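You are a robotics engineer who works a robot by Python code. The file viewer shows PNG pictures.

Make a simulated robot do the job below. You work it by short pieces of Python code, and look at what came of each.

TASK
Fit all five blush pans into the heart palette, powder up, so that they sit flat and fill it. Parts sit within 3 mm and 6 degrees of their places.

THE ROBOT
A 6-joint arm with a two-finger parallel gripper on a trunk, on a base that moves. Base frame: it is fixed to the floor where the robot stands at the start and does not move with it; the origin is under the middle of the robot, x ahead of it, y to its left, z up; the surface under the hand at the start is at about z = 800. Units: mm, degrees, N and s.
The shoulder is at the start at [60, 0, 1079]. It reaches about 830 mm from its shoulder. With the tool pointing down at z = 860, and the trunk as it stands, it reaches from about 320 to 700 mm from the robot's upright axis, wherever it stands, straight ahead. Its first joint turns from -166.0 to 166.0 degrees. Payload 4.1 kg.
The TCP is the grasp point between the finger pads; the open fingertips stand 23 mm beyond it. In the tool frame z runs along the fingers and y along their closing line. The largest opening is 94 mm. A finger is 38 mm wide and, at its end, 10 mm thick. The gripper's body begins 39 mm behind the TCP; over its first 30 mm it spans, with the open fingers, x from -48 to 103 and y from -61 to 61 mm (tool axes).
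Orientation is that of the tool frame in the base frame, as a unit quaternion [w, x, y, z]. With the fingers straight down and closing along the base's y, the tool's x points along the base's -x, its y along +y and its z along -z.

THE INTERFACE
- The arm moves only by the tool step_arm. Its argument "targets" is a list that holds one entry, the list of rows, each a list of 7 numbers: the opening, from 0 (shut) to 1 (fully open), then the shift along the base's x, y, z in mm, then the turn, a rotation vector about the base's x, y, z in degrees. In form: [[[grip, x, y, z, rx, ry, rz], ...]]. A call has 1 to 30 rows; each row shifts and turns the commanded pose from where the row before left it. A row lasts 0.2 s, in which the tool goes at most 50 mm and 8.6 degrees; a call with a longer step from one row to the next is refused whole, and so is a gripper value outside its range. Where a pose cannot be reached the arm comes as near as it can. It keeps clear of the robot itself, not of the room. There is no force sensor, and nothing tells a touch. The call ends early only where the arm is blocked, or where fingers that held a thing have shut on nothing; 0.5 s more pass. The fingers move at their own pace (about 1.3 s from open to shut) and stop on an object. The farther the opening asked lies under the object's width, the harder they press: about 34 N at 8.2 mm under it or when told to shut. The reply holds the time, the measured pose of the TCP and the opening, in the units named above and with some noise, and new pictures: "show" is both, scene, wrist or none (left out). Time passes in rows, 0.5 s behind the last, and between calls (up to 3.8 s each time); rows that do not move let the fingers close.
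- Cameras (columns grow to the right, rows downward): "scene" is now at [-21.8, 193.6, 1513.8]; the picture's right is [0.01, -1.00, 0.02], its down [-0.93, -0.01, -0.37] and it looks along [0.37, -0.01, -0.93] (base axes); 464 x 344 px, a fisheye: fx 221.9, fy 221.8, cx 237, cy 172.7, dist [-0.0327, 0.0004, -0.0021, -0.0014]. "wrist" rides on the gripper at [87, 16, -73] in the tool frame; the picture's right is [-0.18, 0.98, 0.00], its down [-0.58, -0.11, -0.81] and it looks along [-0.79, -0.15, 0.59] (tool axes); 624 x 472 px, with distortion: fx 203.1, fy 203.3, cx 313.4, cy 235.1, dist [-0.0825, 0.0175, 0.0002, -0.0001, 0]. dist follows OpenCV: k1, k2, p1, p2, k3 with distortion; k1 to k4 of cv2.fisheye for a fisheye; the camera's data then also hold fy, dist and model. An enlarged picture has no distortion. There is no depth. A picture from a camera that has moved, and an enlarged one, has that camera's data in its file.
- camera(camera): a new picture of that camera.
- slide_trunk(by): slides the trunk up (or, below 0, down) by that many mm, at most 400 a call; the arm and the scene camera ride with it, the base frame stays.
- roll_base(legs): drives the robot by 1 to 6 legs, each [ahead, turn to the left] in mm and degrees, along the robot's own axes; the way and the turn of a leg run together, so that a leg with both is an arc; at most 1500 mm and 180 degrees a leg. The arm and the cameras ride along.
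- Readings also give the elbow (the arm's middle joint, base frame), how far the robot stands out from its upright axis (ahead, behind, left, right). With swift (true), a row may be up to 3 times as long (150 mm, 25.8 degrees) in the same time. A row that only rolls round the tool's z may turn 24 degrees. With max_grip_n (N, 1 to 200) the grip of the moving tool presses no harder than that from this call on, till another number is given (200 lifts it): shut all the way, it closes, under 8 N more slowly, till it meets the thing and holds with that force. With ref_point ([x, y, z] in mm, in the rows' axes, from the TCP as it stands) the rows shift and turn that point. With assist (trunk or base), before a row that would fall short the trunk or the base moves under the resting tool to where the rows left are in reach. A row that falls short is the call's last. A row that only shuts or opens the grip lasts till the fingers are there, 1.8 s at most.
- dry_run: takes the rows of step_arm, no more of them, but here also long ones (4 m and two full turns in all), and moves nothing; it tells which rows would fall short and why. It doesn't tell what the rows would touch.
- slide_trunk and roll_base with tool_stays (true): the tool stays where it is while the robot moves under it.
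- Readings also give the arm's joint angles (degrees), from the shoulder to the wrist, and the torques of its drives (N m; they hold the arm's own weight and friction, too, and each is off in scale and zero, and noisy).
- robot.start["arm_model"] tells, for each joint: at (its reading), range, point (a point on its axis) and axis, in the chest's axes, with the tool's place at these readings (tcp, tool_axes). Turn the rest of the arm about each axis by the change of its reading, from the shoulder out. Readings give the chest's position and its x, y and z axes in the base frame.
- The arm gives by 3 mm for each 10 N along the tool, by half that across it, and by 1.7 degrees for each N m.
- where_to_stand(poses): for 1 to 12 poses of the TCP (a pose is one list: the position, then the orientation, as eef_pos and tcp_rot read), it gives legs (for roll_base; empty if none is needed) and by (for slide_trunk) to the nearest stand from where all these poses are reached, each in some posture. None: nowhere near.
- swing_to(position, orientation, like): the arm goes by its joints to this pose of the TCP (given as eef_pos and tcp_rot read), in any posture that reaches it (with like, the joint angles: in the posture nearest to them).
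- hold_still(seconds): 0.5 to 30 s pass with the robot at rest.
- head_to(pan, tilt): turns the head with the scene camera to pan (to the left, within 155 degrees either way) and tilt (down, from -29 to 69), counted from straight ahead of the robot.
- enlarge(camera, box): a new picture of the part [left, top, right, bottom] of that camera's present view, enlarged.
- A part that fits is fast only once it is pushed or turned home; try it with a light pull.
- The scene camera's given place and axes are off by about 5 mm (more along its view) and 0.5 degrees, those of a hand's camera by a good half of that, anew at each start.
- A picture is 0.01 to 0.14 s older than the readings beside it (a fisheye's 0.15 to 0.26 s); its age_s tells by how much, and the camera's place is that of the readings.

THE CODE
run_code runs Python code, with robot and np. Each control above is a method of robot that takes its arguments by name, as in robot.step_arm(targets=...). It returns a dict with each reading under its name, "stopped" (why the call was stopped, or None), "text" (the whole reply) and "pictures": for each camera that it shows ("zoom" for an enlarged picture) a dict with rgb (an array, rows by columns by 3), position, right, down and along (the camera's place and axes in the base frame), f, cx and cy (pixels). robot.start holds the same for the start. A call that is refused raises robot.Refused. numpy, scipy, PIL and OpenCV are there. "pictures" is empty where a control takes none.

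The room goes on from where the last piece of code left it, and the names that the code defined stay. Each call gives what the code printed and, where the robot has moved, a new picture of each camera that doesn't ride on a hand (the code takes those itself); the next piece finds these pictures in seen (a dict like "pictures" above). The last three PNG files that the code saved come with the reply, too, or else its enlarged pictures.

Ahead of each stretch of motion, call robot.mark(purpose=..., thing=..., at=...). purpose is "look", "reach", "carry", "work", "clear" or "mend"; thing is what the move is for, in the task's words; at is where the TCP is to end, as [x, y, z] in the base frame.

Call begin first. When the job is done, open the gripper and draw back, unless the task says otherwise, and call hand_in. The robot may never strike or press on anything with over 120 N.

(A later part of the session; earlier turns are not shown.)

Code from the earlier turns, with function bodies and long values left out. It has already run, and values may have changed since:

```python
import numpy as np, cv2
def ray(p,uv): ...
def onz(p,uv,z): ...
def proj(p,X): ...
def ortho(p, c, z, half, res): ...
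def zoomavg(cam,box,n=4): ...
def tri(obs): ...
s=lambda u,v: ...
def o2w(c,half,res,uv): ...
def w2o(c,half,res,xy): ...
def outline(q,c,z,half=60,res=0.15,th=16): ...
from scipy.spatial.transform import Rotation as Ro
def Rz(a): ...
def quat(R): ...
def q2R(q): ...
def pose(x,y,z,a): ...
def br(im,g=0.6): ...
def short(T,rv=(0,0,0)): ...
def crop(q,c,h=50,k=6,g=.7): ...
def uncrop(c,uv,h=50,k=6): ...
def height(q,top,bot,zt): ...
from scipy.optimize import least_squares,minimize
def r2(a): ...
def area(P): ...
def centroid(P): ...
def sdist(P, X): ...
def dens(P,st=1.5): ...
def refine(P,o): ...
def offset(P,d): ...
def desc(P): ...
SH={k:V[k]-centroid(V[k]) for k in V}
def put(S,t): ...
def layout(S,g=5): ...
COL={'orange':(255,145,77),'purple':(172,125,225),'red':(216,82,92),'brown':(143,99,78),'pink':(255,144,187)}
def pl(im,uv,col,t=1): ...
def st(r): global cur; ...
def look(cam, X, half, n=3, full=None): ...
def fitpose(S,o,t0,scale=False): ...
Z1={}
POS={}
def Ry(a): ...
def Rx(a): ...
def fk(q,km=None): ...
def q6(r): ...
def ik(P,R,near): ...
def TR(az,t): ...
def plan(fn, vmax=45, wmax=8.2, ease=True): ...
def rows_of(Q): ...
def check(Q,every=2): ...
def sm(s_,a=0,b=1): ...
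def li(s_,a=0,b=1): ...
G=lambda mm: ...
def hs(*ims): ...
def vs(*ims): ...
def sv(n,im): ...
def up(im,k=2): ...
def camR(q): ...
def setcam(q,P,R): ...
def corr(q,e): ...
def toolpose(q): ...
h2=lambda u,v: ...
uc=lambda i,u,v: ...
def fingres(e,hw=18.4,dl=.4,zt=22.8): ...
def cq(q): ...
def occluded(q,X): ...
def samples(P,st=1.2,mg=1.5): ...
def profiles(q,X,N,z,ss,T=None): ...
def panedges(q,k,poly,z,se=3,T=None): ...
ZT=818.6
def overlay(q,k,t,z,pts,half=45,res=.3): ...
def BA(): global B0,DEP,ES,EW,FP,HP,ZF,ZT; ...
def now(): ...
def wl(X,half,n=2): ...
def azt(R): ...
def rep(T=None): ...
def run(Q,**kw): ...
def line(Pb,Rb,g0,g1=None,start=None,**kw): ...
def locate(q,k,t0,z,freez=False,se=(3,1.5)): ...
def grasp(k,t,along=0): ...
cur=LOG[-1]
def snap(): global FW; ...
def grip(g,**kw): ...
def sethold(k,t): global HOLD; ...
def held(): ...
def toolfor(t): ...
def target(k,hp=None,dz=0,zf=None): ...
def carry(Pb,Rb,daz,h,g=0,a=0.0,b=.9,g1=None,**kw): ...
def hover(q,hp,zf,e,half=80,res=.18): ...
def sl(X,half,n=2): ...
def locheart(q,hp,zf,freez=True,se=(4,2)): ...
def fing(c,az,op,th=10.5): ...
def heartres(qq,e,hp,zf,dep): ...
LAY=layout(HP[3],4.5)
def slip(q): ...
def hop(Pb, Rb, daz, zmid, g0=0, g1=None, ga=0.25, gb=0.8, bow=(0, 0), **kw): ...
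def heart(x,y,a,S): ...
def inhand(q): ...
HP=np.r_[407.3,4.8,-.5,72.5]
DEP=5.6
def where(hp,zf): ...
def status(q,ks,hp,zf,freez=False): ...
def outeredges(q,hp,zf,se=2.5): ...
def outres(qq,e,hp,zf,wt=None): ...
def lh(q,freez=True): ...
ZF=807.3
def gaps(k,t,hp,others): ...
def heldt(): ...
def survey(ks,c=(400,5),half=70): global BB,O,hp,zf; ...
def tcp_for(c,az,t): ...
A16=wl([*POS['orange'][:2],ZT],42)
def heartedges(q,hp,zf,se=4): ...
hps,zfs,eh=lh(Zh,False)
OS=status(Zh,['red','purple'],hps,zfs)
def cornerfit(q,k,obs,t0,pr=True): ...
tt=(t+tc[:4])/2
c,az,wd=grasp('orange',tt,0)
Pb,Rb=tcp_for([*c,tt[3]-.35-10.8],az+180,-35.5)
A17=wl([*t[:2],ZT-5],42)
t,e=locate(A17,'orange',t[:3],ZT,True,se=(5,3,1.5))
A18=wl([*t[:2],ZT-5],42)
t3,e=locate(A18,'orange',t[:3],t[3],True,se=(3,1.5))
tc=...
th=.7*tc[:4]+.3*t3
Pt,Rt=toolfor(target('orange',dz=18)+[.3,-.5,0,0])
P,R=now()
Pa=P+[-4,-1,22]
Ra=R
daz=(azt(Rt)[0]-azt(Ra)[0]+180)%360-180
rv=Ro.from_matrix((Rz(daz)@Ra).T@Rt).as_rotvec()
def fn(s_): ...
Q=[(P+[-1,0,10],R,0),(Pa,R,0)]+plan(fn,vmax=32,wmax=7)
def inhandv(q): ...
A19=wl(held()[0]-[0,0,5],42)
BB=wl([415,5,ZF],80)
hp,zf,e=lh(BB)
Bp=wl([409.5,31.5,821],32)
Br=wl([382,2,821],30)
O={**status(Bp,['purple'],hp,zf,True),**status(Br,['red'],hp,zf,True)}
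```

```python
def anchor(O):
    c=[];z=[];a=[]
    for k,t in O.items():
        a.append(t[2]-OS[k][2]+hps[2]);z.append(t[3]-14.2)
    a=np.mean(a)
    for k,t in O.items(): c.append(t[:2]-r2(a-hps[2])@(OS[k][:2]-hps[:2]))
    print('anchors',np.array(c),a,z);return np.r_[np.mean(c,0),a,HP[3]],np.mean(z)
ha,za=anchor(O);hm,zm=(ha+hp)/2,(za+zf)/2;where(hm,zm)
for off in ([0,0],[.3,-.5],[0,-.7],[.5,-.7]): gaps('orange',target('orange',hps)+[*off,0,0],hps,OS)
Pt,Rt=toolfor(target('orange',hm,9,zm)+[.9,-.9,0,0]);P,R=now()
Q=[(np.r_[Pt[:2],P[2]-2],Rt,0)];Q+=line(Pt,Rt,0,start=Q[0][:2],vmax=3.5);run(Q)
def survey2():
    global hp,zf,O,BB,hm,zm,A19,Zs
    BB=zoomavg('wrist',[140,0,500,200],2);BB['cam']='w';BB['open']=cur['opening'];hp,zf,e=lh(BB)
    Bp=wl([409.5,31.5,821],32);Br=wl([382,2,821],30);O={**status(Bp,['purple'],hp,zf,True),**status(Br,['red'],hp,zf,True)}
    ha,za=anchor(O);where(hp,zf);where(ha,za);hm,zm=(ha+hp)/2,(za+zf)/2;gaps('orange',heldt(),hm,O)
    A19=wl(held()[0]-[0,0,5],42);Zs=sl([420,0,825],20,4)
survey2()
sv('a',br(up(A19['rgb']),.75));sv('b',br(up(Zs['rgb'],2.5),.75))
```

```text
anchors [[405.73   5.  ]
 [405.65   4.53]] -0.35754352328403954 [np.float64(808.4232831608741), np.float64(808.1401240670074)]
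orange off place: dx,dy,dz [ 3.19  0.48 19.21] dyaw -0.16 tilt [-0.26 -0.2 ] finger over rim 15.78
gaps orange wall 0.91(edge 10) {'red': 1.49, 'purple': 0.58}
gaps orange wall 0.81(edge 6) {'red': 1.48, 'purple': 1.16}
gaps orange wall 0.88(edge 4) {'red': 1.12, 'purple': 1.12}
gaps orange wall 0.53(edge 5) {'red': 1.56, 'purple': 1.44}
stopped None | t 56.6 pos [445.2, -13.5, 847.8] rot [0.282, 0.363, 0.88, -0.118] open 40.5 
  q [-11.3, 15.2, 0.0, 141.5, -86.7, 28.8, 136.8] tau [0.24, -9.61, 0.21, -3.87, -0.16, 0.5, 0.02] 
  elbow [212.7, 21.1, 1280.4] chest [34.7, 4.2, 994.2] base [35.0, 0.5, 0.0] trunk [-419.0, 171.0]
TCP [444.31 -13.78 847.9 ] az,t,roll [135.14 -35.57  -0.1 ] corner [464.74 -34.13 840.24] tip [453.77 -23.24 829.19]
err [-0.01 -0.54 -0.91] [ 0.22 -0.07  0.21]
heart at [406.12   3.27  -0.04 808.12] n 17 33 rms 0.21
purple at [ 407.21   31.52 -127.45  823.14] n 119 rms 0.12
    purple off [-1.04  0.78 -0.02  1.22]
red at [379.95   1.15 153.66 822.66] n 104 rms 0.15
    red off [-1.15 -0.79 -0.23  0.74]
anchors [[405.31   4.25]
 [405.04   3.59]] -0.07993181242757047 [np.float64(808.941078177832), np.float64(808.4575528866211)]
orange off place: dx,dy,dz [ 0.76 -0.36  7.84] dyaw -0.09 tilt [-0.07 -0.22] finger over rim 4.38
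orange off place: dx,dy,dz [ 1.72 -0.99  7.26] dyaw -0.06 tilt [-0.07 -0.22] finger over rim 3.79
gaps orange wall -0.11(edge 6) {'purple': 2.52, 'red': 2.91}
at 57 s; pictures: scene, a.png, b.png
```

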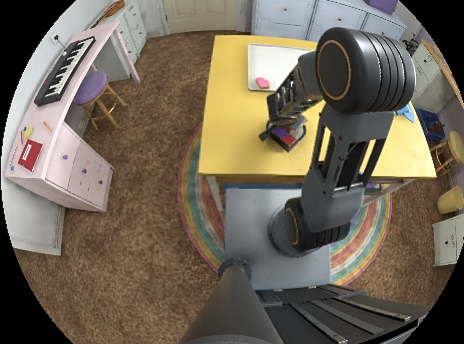

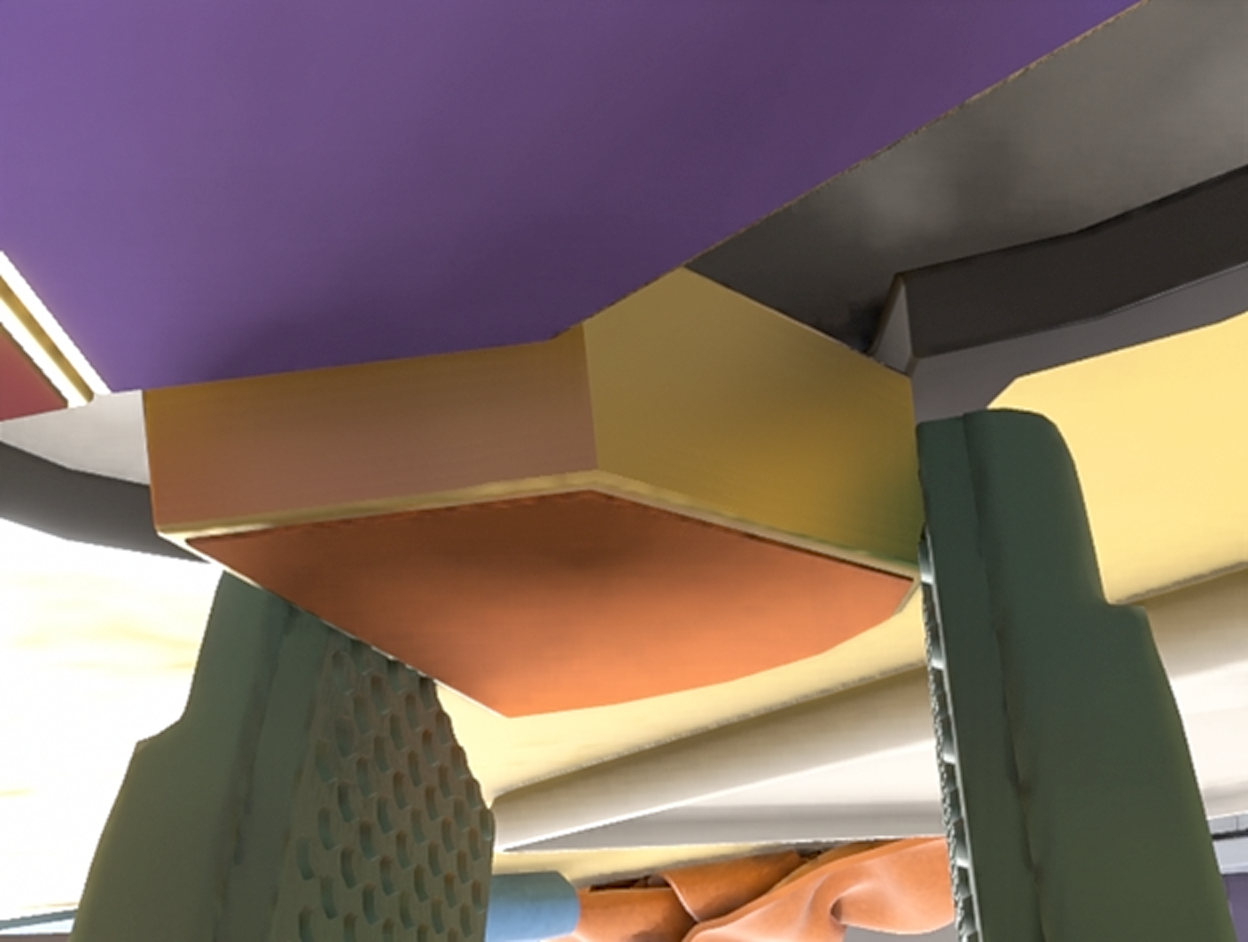

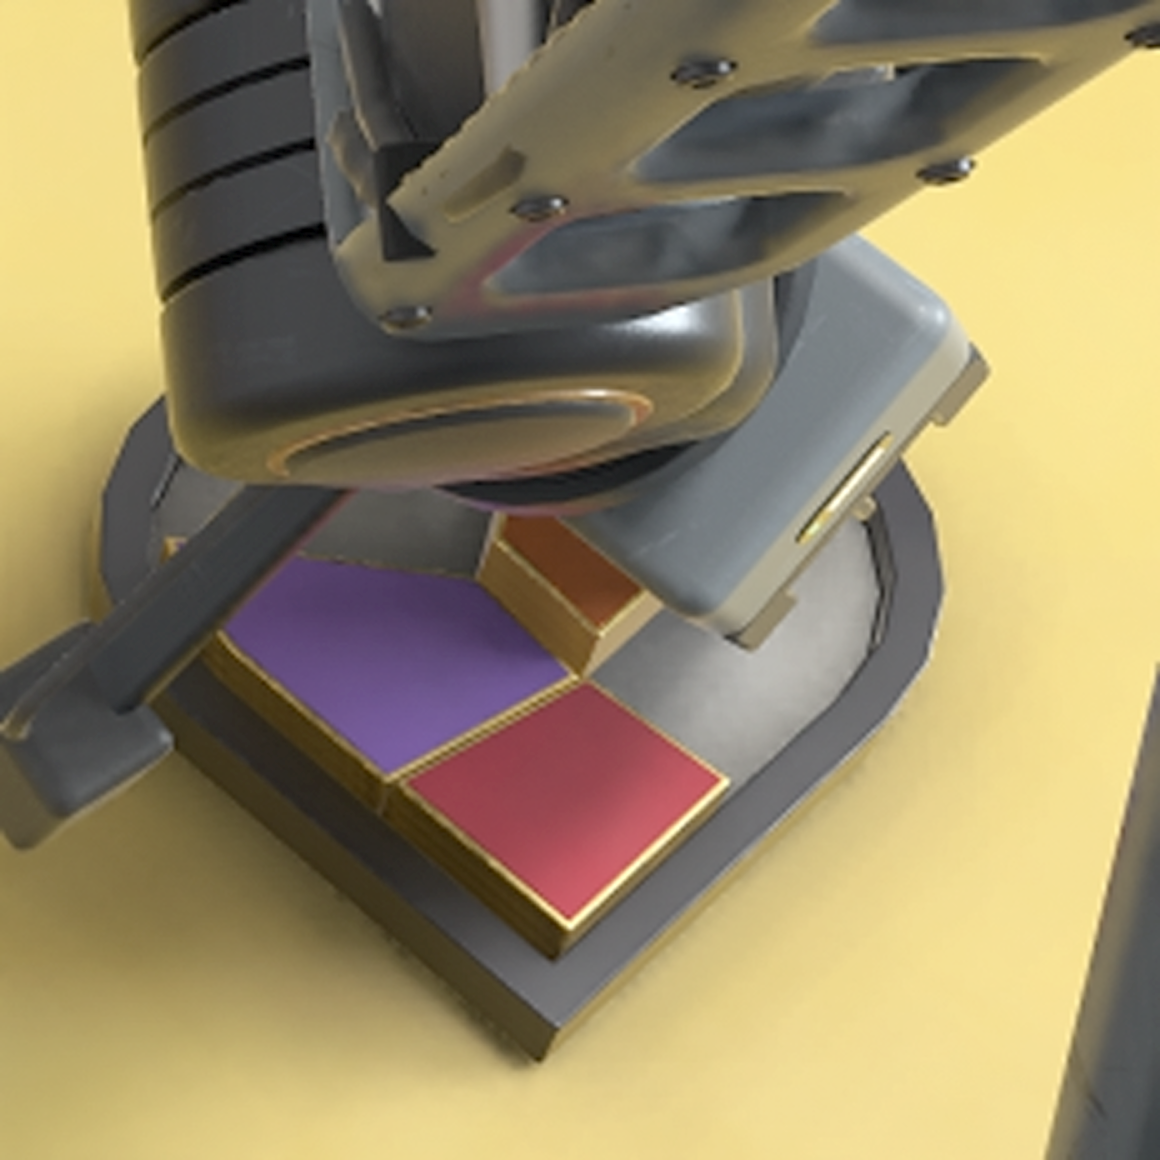

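```python
Os=status(Zs,['red'],hps,zfs);sh=Os['red'][:2]-OS['red'][:2]
for dz in (7.3,7.8,8.3):
    a=onz(cq(Zs),[s(599,629),s(501,541)],821.1+dz)[:,:2]-sh;print(dz,(a-put(SH['orange'],target('orange',hps))[[7,6]]).ravel())
q=cq(A19);Hh=heart(*hm)
print('notch top/bottom predicted',proj(q,[[*Hh[10],zm+DEP],[*Hh[10],zm]])*2+.5,'seen (913,357) (904,276)')
Po=put(offset(SH['orange'],.75),heldt());print('v5 bottom',proj(q,[*Po[5],heldt()[3]-14.4])*2+.5,'seen (912,376)','px/mm',2*q['f']/((np.r_[Hh[10],zm]-q['position'])@q['along']))
Pp=put(SH['purple'],O['purple']);print('purple A,B',proj(q,np.c_[Pp[:2],[O['purple'][3]]*2])*2+.5,'seen (113,393) (553,339)')
print('v5 - notch',Po[5]-Hh[10],q['position'])
```

```text
red at [382.22   2.11 153.59 821.1 ] n 104 rms 0.05
    red off [-0.23 -0.95  0.02 -0.  ]
7.3 [ 2.21 -1.94  1.06 -1.49]
7.8 [ 1.89 -1.8   0.73 -1.35]
8.3 [ 1.58 -1.65  0.4  -1.22]
notch top/bottom predicted [[912.19 352.54]
 [903.6  273.91]] seen (913,357) (904,276)
v5 bottom [[907.08 378.43]] seen (912,376) px/mm 14.223552534598225
purple A,B [[119.   394.09]
 [548.83 340.38]] seen (113,393) (553,339)
v5 - notch [ 0.43 -1.17] [375.45  81.12 855.97]
at 57 s; pictures: none, as the robot has not moved
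```

```python
P,R=now();run([(P+[-1.35,.2,-.3],R,0),(P+[-1.35,.2,-1.8],R,0),(P+[-1.35,.2,-3.6],R,0)])
survey2()
sv('a',hs(br(up(A19['rgb'],1.5),.75),br(up(Zs['rgb'],2.5),.75)[350:1100,100:1000]))
```

```text
stopped None | t 57.9 pos [444.5, -12.5, 843.7] rot [0.283, 0.364, 0.88, -0.117] open 40.5 
  q [-11.6, 15.9, 0.0, 141.9, -88.6, 28.9, 139.4] tau [-0.49, -7.53, 0.01, -2.3, 0.03, 0.3, -0.11] 
  elbow [214.1, 23.1, 1277.4] chest [34.7, 4.2, 994.2] base [35.1, 0.5, 0.0] trunk [-419.0, 171.0]
TCP [443.15 -10.82 843.43] az,t,roll [135.03 -35.69  -0.07] corner [463.55 -31.22 835.84] tip [452.63 -20.32 824.75]
err [ 0.19  2.76 -0.86] [-0.06 -0.11 -0.11]
heart at [406.98   4.8    0.26 807.95] n 18 30 rms 0.20
purple at [ 407.9    33.63 -127.6   822.81] n 111 rms 0.15
    purple off [-1.06  1.34 -0.47  1.06]
red at [380.65   3.14 153.59 822.42] n 104 rms 0.18
    red off [-1.31 -0.2  -0.6   0.68]
anchors [[405.95   6.36]
 [405.74   5.53]] -0.18978039292079146 [np.float64(808.6104615147284), np.float64(808.224363321937)]
orange off place: dx,dy,dz [-1.32  0.87  3.54] dyaw -0.50 tilt [-0.18 -0.15] finger over rim 0.09
orange off place: dx,dy,dz [-0.04 -0.01  3.07] dyaw -0.06 tilt [-0.18 -0.15] finger over rim -0.38
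gaps orange wall 1.21(edge 9) {'purple': 0.74, 'red': 1.82}
at 58 s; pictures: scene, a.png
```

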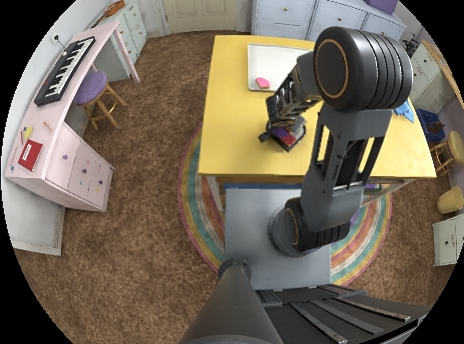

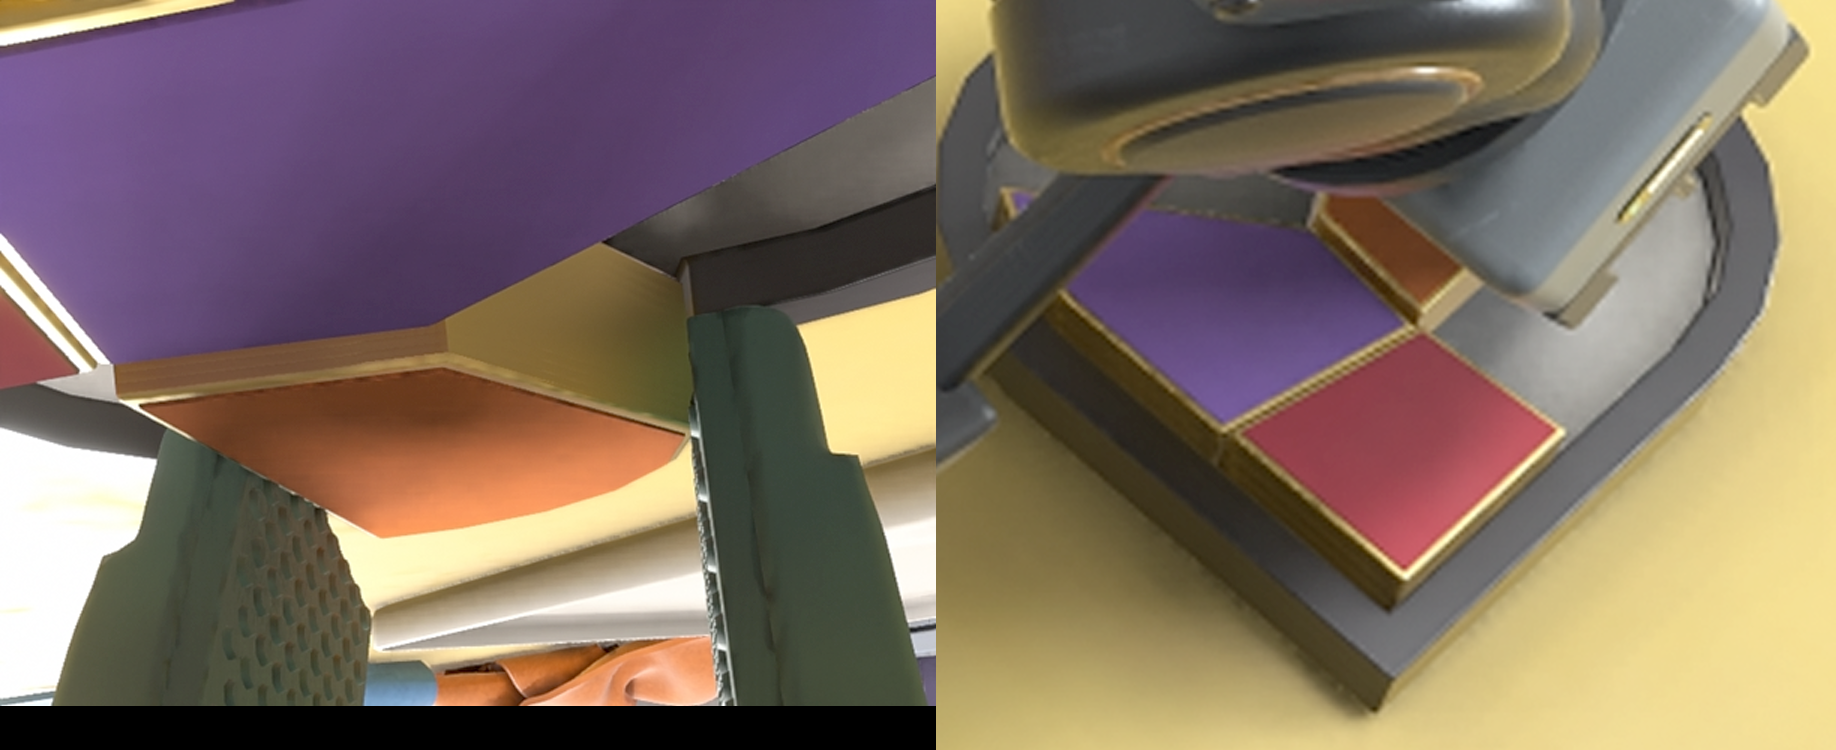

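```python
P,R=now();robot.mark(purpose='clear',thing='orange blush pan',at=(P+[0,0,30]).tolist())
run([(P+[0,-.3,.7],R,0),(P+[0,-.3,.7],R,G(48))])
A19=wl(held()[0]-[0,0,5],42);Zs=sl([420,0,825],20,3)
Bp=wl([409.5,31.5,821],32);O=status(Bp,['purple'],hm,zm,True);ha,za=anchor(O);status(A19,['orange'],ha,za,True)
sv('a',hs(br(up(A19['rgb'],1.5),.75),br(up(Zs['rgb'],2.5),.75)[350:1100,100:1000]))
# plan the last two grasps
im=np.full((800,800,3),255,np.uint8);pl(im,w2o(HP[:2]+[5,0],80,.2,heart(*hps)),(0,0,0))
for k in LAY: pl(im,w2o(HP[:2]+[5,0],80,.2,offset(put(SH[k],target(k,hps)),.8)),COL[k],2)
ims=[]
for k,al in (('pink',0),('brown',10)):
    P_=put(SH[k],POS[k]);a,b=P_[0],P_[1];e_=(b-a)/np.linalg.norm(b-a);print(k,((P_-a)@np.array([e_,[-e_[1],e_[0]]]).T).round(1).tolist(),(POS[k][:2]-a)@e_)
    c,az,wd=grasp(k,POS[k],al);print(c,az,wd,ik(*tcp_for([*c,812],az,0),q6(cur)*0))
    o=ortho(cq(Z1[k]),POS[k][:2],817,60,.3)
    for F in fing(c,az,wd+12): pl(o,w2o(POS[k][:2],60,.3,F),(0,0,255))
    ims.append(o);c,az,wd=grasp(k,target(k,hps),al)
    for F in fing(c,az,wd): pl(im,w2o(HP[:2]+[5,0],80,.2,F),(0,0,255))
sv('b',hs(im,vs(*ims)))
```

```text
stopped None | t 58.9 pos [444.0, -13.0, 843.9] rot [0.281, 0.363, 0.88, -0.12] open 48.4 
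  q [-11.5, 15.8, 0.0, 141.8, -87.6, 28.8, 138.2] tau [0.58, -8.85, 0.01, -4.57, -0.19, 0.59, 0.04] 
  elbow [216.8, 25.3, 1282.8] chest [34.7, 4.2, 994.1] base [35.0, 0.5, 0.0] trunk [-419.0, 171.0]
TCP [442.37 -12.94 842.99] az,t,roll [135.02 -35.41  -0.47] corner [462.71 -33.34 835.25] tip [451.69 -22.46 824.24]
err [-0.78 -1.82 -1.15] [-0.08  0.48 -0.  ]
purple at [ 407.57   31.87 -127.86  822.15] n 123 rms 0.11
    purple off [-0.93 -0.98 -0.51  0.17]
anchors [[405.56   4.6 ]] -0.32783209182560186 [np.float64(807.9540968866264)]
orange at [439.26 -15.1  -70.12 822.12] n 136 rms 0.21
    orange off [-0.3  -1.34 -0.19  0.37]
pink [[0.0, 0.0], [49.1, -0.0], [54.4, 33.9], [44.3, 39.1], [32.3, 40.6], [20.6, 38.0], [10.8, 31.7], [3.4, 22.1], [-0.2, 11.4]] 28.02547117038411
[636.2   70.64] -160.78790422661845 42.22685130037085 (array([ -7.13,  46.54,  79.99,   0.  ,  53.47, -12.08]), np.float64(547.3814272983241))
brown [[0.0, 0.0], [66.3, -0.0], [64.2, 26.7], [33.6, 26.8], [21.9, 24.7], [11.7, 18.8], [4.1, 9.8]] 36.70059569201315
[684.97 -75.59] 105.36567339045067 28.44875880322435 (array([ 7.56, 56.02, 62.17,  0.  , 61.81, 67.07]), np.float64(597.0701034769843))
at 59 s; pictures: scene, a.png, b.png
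```

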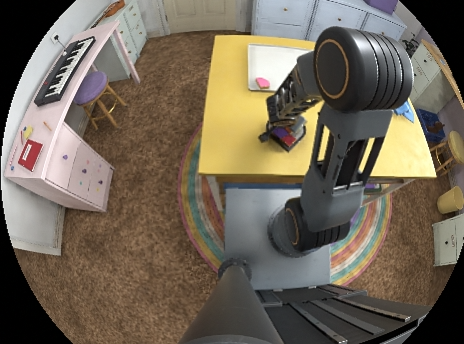

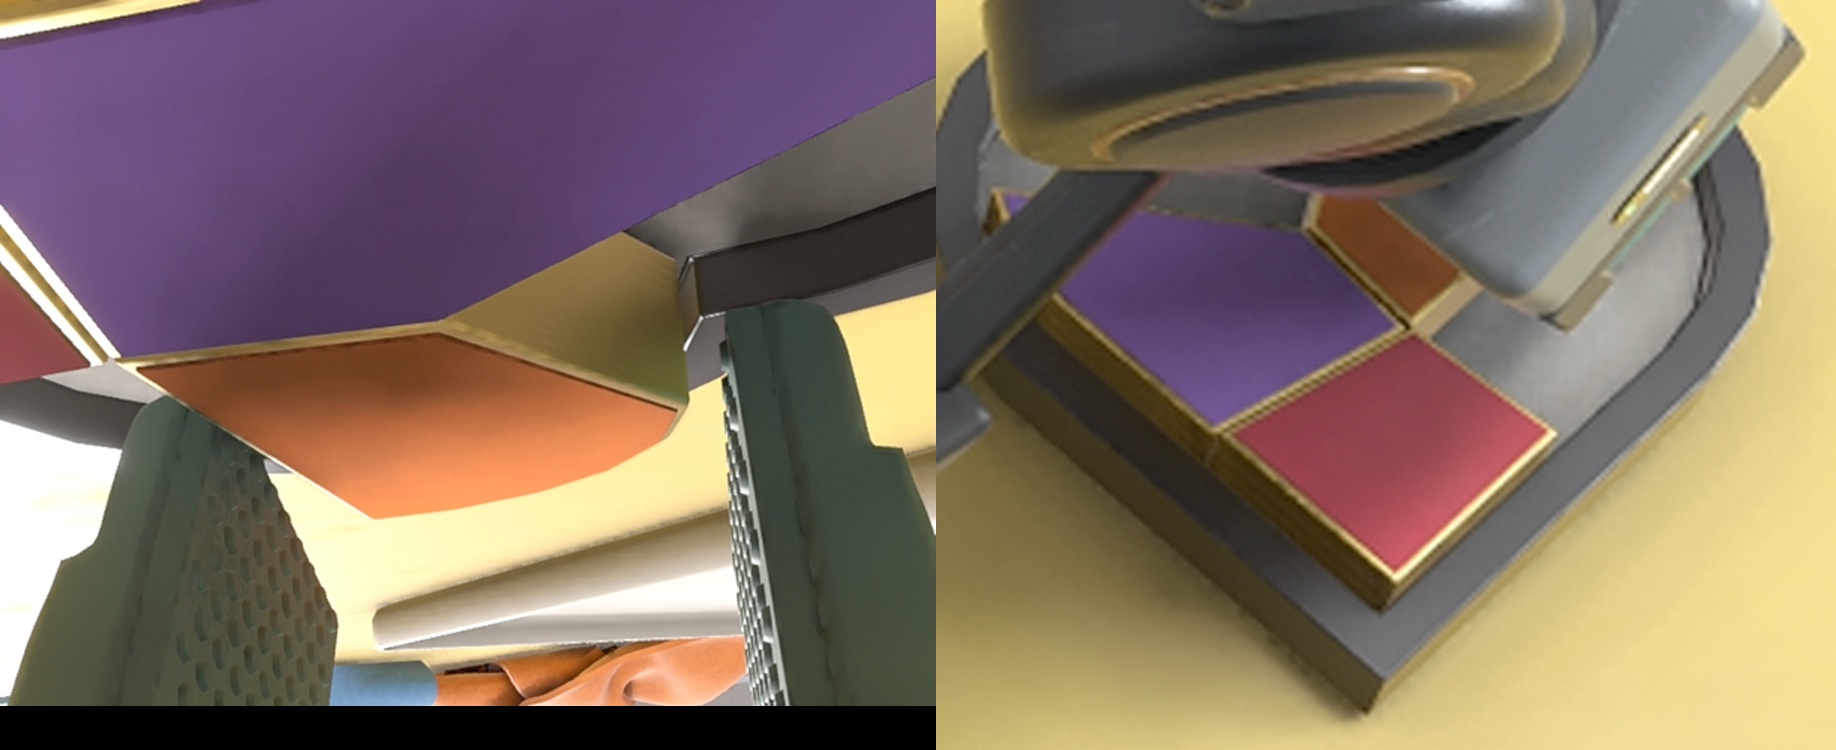

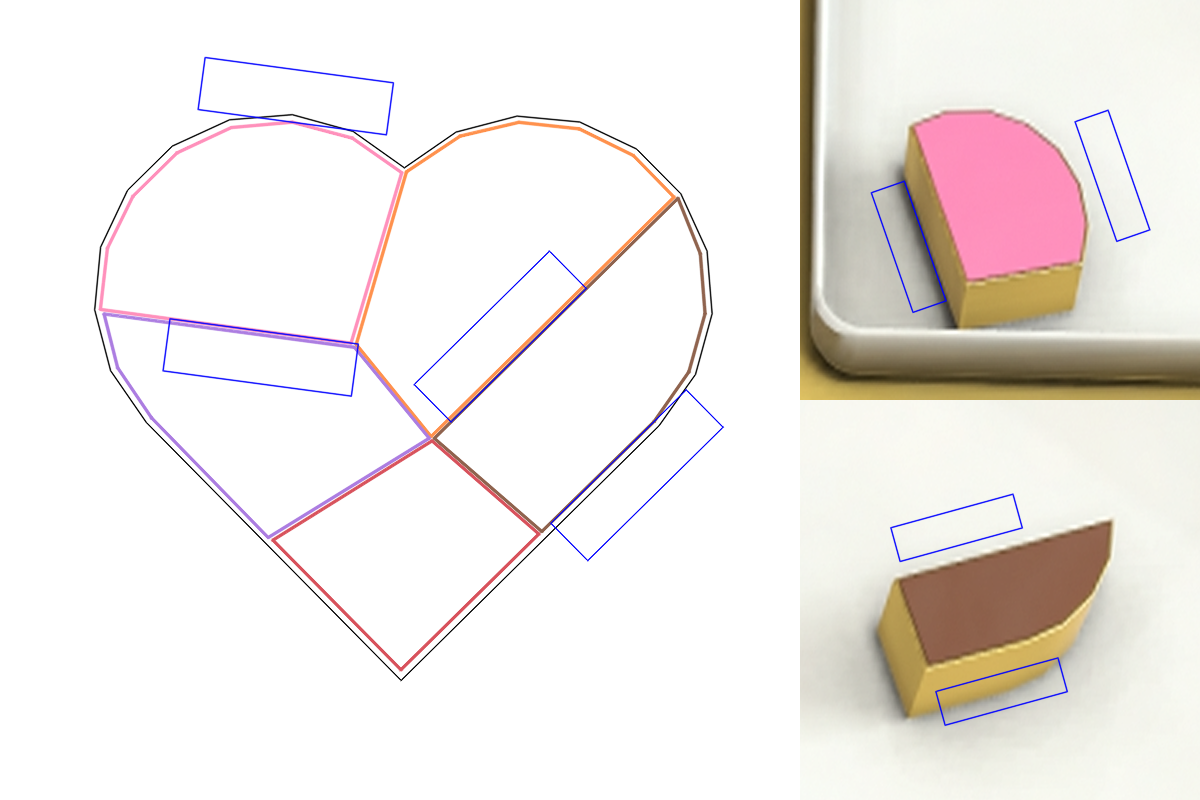

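```python
c,az,wd=grasp('brown',POS['brown'],9);Pb,Rb=tcp_for([*c,829],az,0)
P,R=now();Pa=P+[0,0,16];a0,t0_,_=azt(R)
def fn(s_):
    u=sm(s_);P=Pa+(Pb-Pa)*u;P[2]+=18*(1-abs(2*s_-1)**3)
    return P,TR(a0+(az-a0)*u,t0_*(1-u)),G(48-5*li(s_,.3,.6))
Q=[(Pa-[0,0,8],R,G(48)),(Pa,R,G(48))]+plan(fn,vmax=40,wmax=7);check(Q,2)
assert 'every row' in robot.dry_run(targets=[rows_of(Q)])['text']
robot.mark(purpose='reach',thing='brown blush pan',at=(Pb-[0,0,16]).tolist());run(Q)
A20=wl([*POS['brown'][:2],ZT],45);t,e=locate(A20,'brown',POS['brown'],ZT,True,se=(5,3,1.5));t2,e2=locate(A20,'brown',t[:3],ZT)
Zh=sl([410,5,812],75,3);h_,z_,eh=lh(Zh,False);O_=status(Zh,['red','purple','orange'],h_,z_)
sv('a',hs(A20['rgb'],overlay(A20,'brown',t,t[3],e,45,.15),up(Zh['rgb'],1.4)))
```

```text
0 [442. -13. 851.] [-12.  14. 142. -85.  29. 135.] 283
2 [458. -17. 871.] [-10.  12. 138. -71.  29. 121.] 303
4 [529. -36. 874.] [ -3.  22. 118. -37.  33.  88.] 399
6 [599. -54. 872.] [  3.  34.  96. -16.  45.  72.] 493
8 [670. -73. 864.] [ 7. 50. 68. -2. 61. 67.] 581
9 [685. -77. 852.] [ 8. 55. 62. -0. 64. 67.] 598
every row is in reach
stopped None | t 61.5 pos [687.1, -76.0, 852.0] rot [0.003, 0.606, 0.796, 0.0] open 42.5 
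  q [7.6, 54.9, 0.0, 61.2, -0.2, 63.6, 67.1] tau [-0.12, -20.08, -0.02, -6.32, 0.06, -0.04, 0.03] 
  elbow [371.3, -31.2, 1139.1] chest [36.1, 1.7, 994.0] base [35.1, 0.5, 0.0] trunk [-419.0, 171.0]
TCP [687.52 -75.62 852.52] az,t,roll [105.52  -0.26   0.26] corner [692.73 -94.   829.6 ] tip [687.65 -75.7  829.52]
err [2.29 0.93 0.52] [-0.18 -0.32  0.15]
brown at [686.71 -80.64  -0.08 817.62] n 128 rms 0.08
brown at [686.7  -80.3   -0.05 818.06] n 128 rms 0.08
heart at [406.65   5.77  -0.43 807.3 ] n 62 78 rms 0.38
red at [381.42   3.54 153.58 821.1 ] n 104 rms 0.04
    red off [-0.2  -1.06  0.08 -0.  ]
purple at [ 408.56   33.14 -127.83  821.1 ] n 123 rms 0.06
    purple off [-0.39 -0.09 -0.02 -0.  ]
orange at [440.56 -13.66 -70.11 821.1 ] n 136 rms 0.07
    orange off [-0.06 -1.01 -0.08 -0.  ]
at 62 s; pictures: scene, a.png
```

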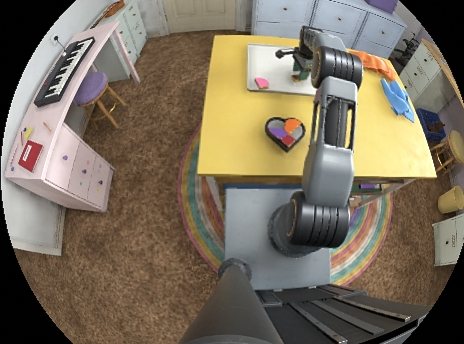

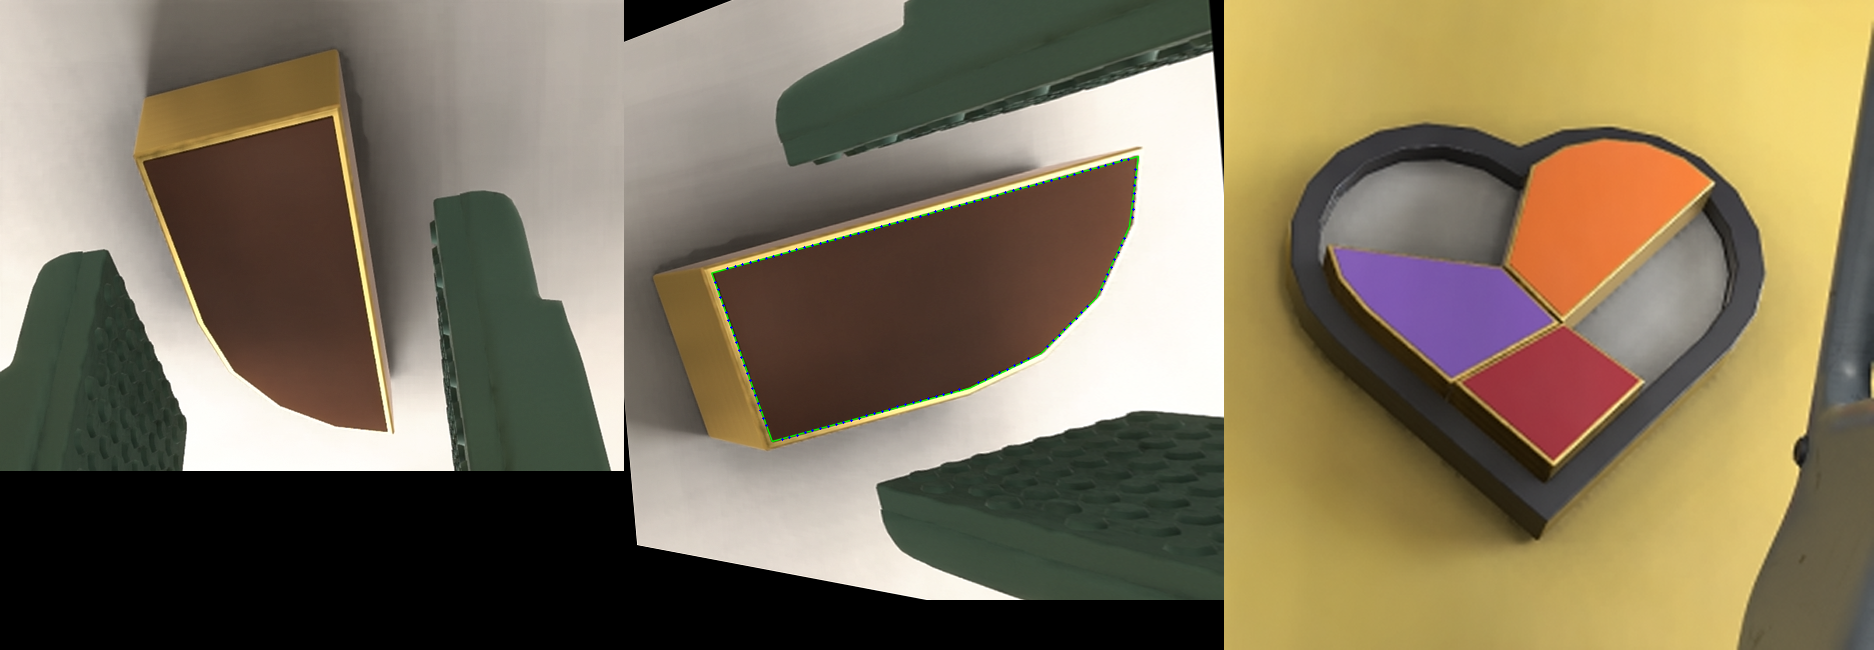

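```python
hps,zfs,OS=h_,z_,O_
def bestfit(k,hp,O):
    t0=target(k,hp);D=dens(offset(SH[k],.75),1.)
    def f(v):
        X=put(D,t0[:3]+v);return np.concatenate([np.maximum(0,1.6+sdist(heart(*hp),X)[0])**2]+[np.maximum(0,1.6-sdist(offset(put(SH[m],o),.75),X)[0])**2 for m,o in O.items()])
    v=least_squares(f,np.zeros(3)).x;print('best off',v);gaps(k,t0+[*v,0],hp,O);return np.r_[v,0]
OFFB=bestfit('brown',hps,OS);bestfit('pink',hps,OS)
tt=(t+t2)/2;c,az,wd=grasp('brown',tt,9);Pb,Rb=tcp_for([*c,tt[3]-5.4],az,0)
run(line(Pb,Rb,G(43),G(39),vmax=8))
A21=wl([*t[:2],ZT],45);t,e=locate(A21,'brown',t[:3],ZT,True);print(grasp('brown',t,9))
P,R=now();cc=P+R@[0,0,23];dep=t[3]-cc[2];print('depth',dep)
if 4.4<dep<6.2 and np.linalg.norm(cc[:2]-grasp('brown',t,9)[0])<2.5:
    grip(0)
    A22=wl([*t[:2],ZT],45);t3,e=locate(A22,'brown',t[:3],ZT,True);sethold('brown',t3);print(HOLD[1])
    sv('a',hs(up(A22['rgb'],1.5),overlay(A22,'brown',t3,t3[3],e,45,.15)))
```

```text
best off [-0.16 -0.77  0.04]
gaps brown wall 0.28(edge 4) {'red': 0.53, 'purple': 1.73, 'orange': 0.54}
best off [ 0.06 -0.03 -0.17]
gaps pink wall 1.07(edge 10) {'red': 25.9, 'purple': 1.12, 'orange': 1.79}
stopped None | t 62.8 pos [682.8, -76.3, 836.3] rot [0.002, 0.608, 0.794, 0.0] open 39.4 
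  q [7.8, 56.0, 0.0, 62.3, 0.2, 61.7, 67.0] tau [0.81, -19.32, -0.34, -7.06, 0.17, 0.17, 0.0] 
  elbow [376.2, -39.0, 1135.2] chest [34.8, 5.2, 994.0] base [35.1, 0.5, 0.0] trunk [-419.0, 171.0]
TCP [683.66 -75.28 835.35] az,t,roll [105.15  -0.06   0.16] corner [688.69 -93.62 812.37] tip [683.72 -75.29 812.35]
err [-0.41 -0.12 -0.08] [-0.02 -0.17 -0.15]
brown at [687.49 -81.75  -0.12 816.41] n 128 rms 0.08
(array([684.85, -76.43]), np.float64(105.24495803421341), np.float64(28.448758803224482))
depth 4.059496735710582
at 63 s; pictures: scene, 393_zoom.png, 394_zoom.png
```

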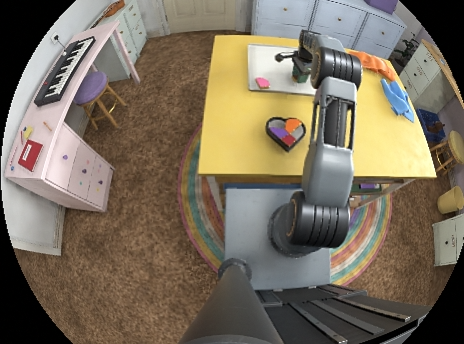

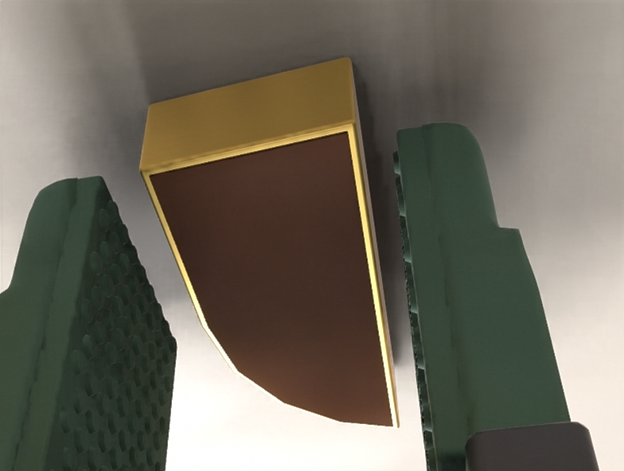

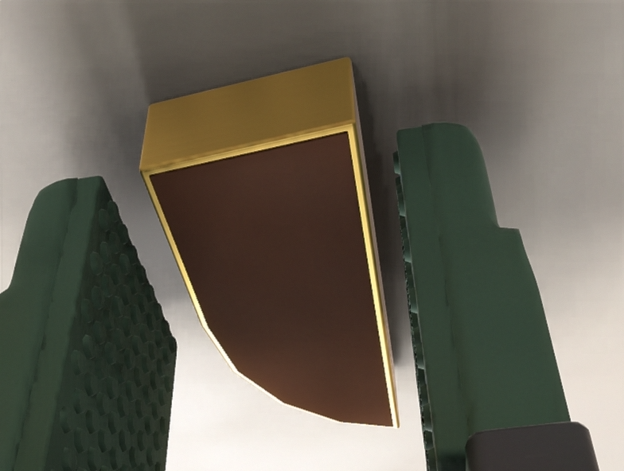

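```python
P,R=now();P1=P+[.9,0,-.8];run([(P1,R,G(39)),(P1,R,0)])
A22=wl([*t[:2],ZT],45);t3,e=locate(A22,'brown',t[:3],ZT,True);sethold('brown',t3);print(HOLD[1])
sv('a',hs(up(A22['rgb']),overlay(A22,'brown',t3,t3[3],e,45,.15)))
```

```text
stopped None | t 63.7 pos [683.2, -76.6, 835.0] rot [0.003, 0.608, 0.794, 0.0] open 27.9 
  q [7.7, 56.2, 0.0, 61.9, 0.1, 61.8, 67.1] tau [-0.02, -19.76, -0.2, -6.47, 0.03, 0.02, 0.06] 
  elbow [375.8, -35.7, 1133.4] chest [34.8, 5.2, 994.0] base [35.1, 0.5, 0.0] trunk [-419.0, 171.0]
TCP [684.11 -76.14 835.24] az,t,roll [105.12  -0.18   0.12] corner [689.14 -94.54 812.3 ] tip [684.18 -76.19 812.24]
err [-0.44 -0.86  0.69] [-0.12  0.   -0.03]
brown at [686.69 -81.38  -0.27 817.7 ] n 50 rms 0.07
[-5.67  1.08 17.57]
at 64 s; pictures: scene, a.png
```

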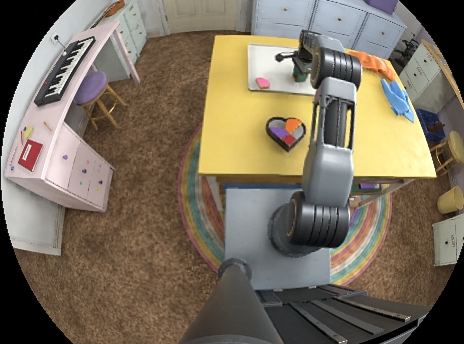

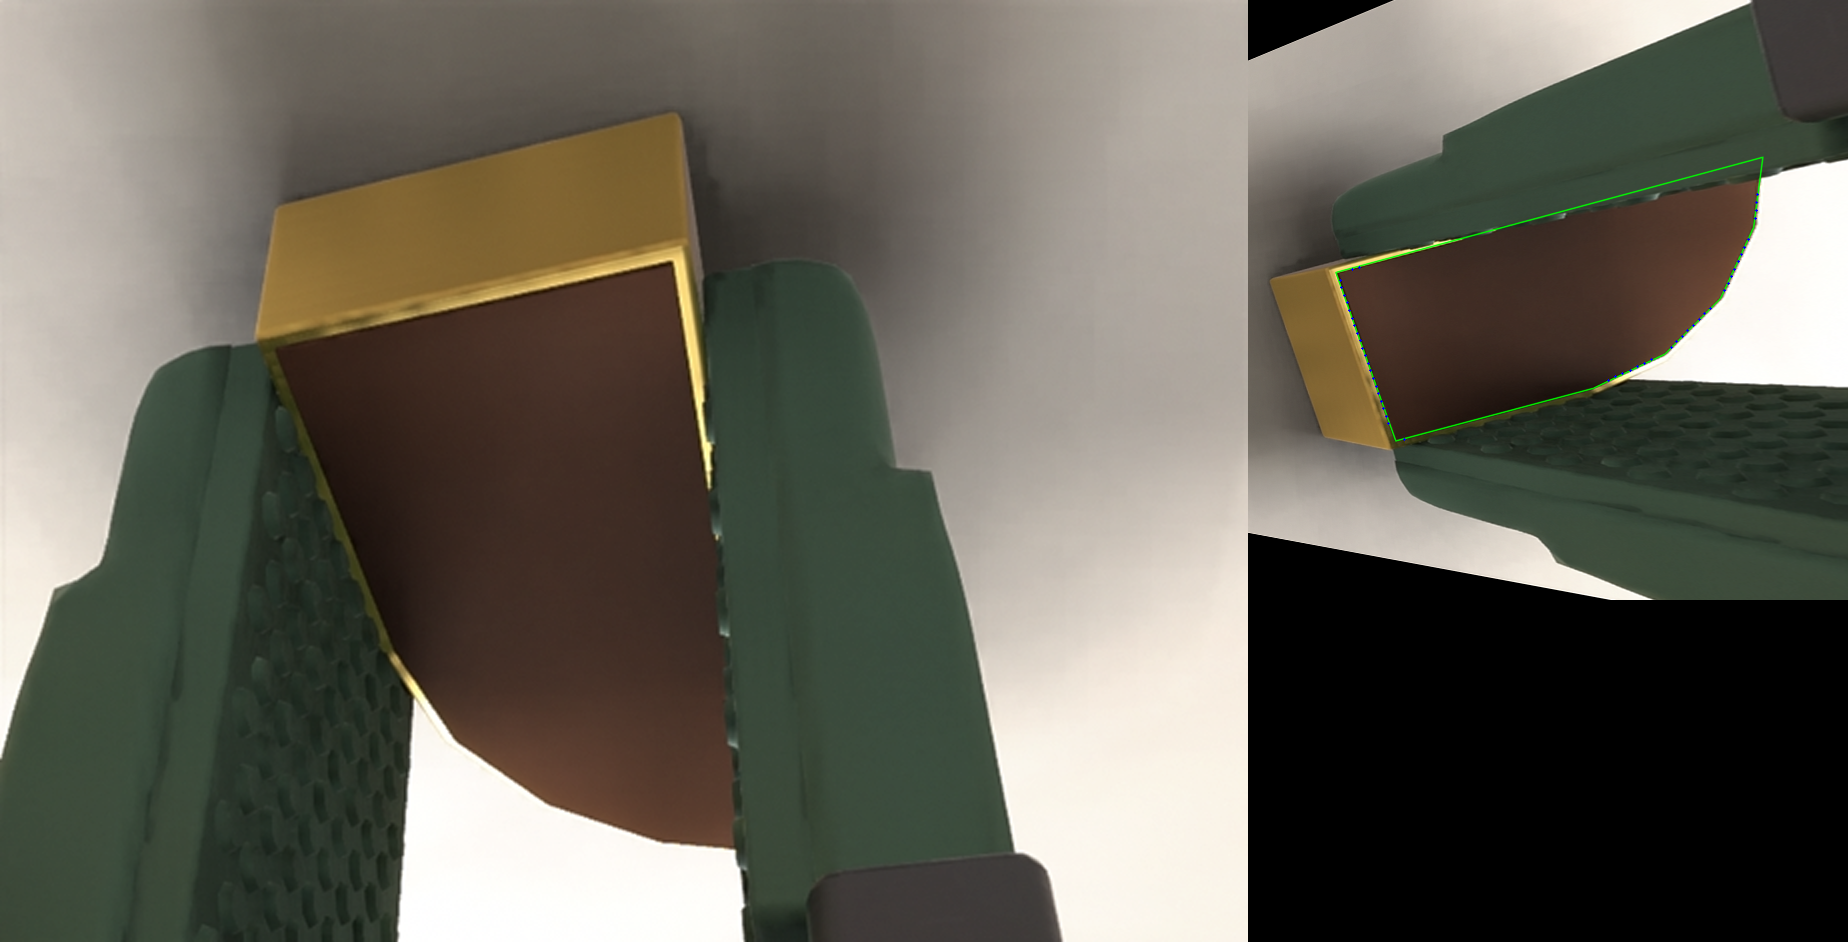

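```python
tc=cornerfit(A22,'brown',[(1,0,h2(681,111)),(1,1,h2(689,240)),(2,0,h2(276,207)),(2,1,h2(255,341))],t3)
Pt,Rt=toolfor(target('brown',dz=18)+[0,-2.6,0,0]);P,R=now()
daz=(azt(Rt)[0]-azt(R)[0]+180)%360-180
Q=[(P+[0,0,11],R,0)]+hop(Pt,Rt,daz,Pt[2]+8,vmax=32);check(Q,3)
robot.mark(purpose='carry',thing='brown blush pan',at=(Pt+[0,2.5,-12]).tolist());r=run(Q)
def survey3(ks):
    global hp,zf,O,BB,ha,za,AH,Zs
    BB=wl([412,5,ZF],72);hp,zf,e=lh(BB);O={}
    for k in ks: O.update(status(wl([*OS[k][:2],821],36),[k],hp,zf,True))
    ha,za=anchor(O);where(hp,zf);where(ha,za);gaps(HOLD[0],heldt(),ha,{k:np.r_[ha[:2]+r2(ha[2]-hps[2])@(o[:2]-hps[:2]),o[2]+ha[2]-hps[2]] for k,o in OS.items()});gaps(HOLD[0],heldt(),hp,O)
    AH=wl(held()[0],45);slip(AH);Zs=sl(held()[0]-[0,0,8],30,3)
    sv('a',hs(br(up(AH['rgb'],1.5),.8),br(up(Zs['rgb']),.8)))
survey3(['red','purple','orange'])
```

```text
corners [686.61 -79.21  -0.3  820.57  14.09] px rms 0.43
0 [684. -76. 846.] [ 8. 55. 63. -0. 63. 67.] 596
3 [632. -68. 865.] [ 7. 43. 81. -0. 56. 62.] 545
6 [543. -53. 865.] [  7.  29. 105.  -0.  46.  53.] 455
9 [454. -39. 865.] [  7.  17. 125.  -0.  38.  44.] 366
11 [412. -32. 857.] [  6.  12. 134.  -0.  34.  39.] 322
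every row is in reach
stopped None | t 67.0 pos [410.7, -31.9, 857.6] rot [0.001, 0.388, 0.922, -0.001] open 27.9 
  q [6.4, 11.8, 0.0, 134.3, 0.2, 34.0, 39.2] tau [0.31, -8.65, -0.23, -4.99, 0.07, 0.1, 0.03] 
  elbow [197.5, -12.2, 1287.7] chest [34.8, 5.3, 994.0] base [35.0, 0.5, 0.0] trunk [-419.0, 171.0]
TCP [410.45 -31.53 856.95] az,t,roll [134.2   -0.1    0.04] corner [423.74 -45.17 833.98] tip [410.49 -31.55 833.95]
err [-1.21  0.23  0.3 ] [-0.    0.12 -0.27]
heart at [406.67   4.06  -0.47 807.07] n 32 84 rms 0.21
red at [380.82   2.23 153.55 822.04] n 104 rms 0.05
    red off [-0.82 -0.68  0.09  1.17]
purple at [ 407.9    31.71 -127.92  822.01] n 123 rms 0.06
    purple off [-1.1   0.19 -0.07  1.14]
orange at [439.95 -15.13 -70.18 821.75] n 78 rms 0.04
    orange off [-0.68 -0.74 -0.11  0.88]
anchors [[406.05   4.43]
 [405.95   4.34]
 [406.06   4.33]] -0.48642343900073187 [np.float64(807.8414707201426), np.float64(807.8121162315128), np.float64(807.551314332559)]
brown off place: dx,dy,dz [-0.65 -1.66 18.52] dyaw -0.30 tilt [0.12 0.  ] finger over rim 21.22
brown off place: dx,dy,dz [ 0.01 -1.97 17.86] dyaw -0.28 tilt [0.12 0.  ] finger over rim 20.56
gaps brown wall -1.03(edge 4) {'red': 1.43, 'purple': 2.91, 'orange': 1.22}
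gaps brown wall -0.49(edge 2) {'red': 1.44, 'purple': 2.9, 'orange': 1.23}
slip check: n 49 rms 0.12 max 0.25
at 67 s; pictures: scene, a.png
```

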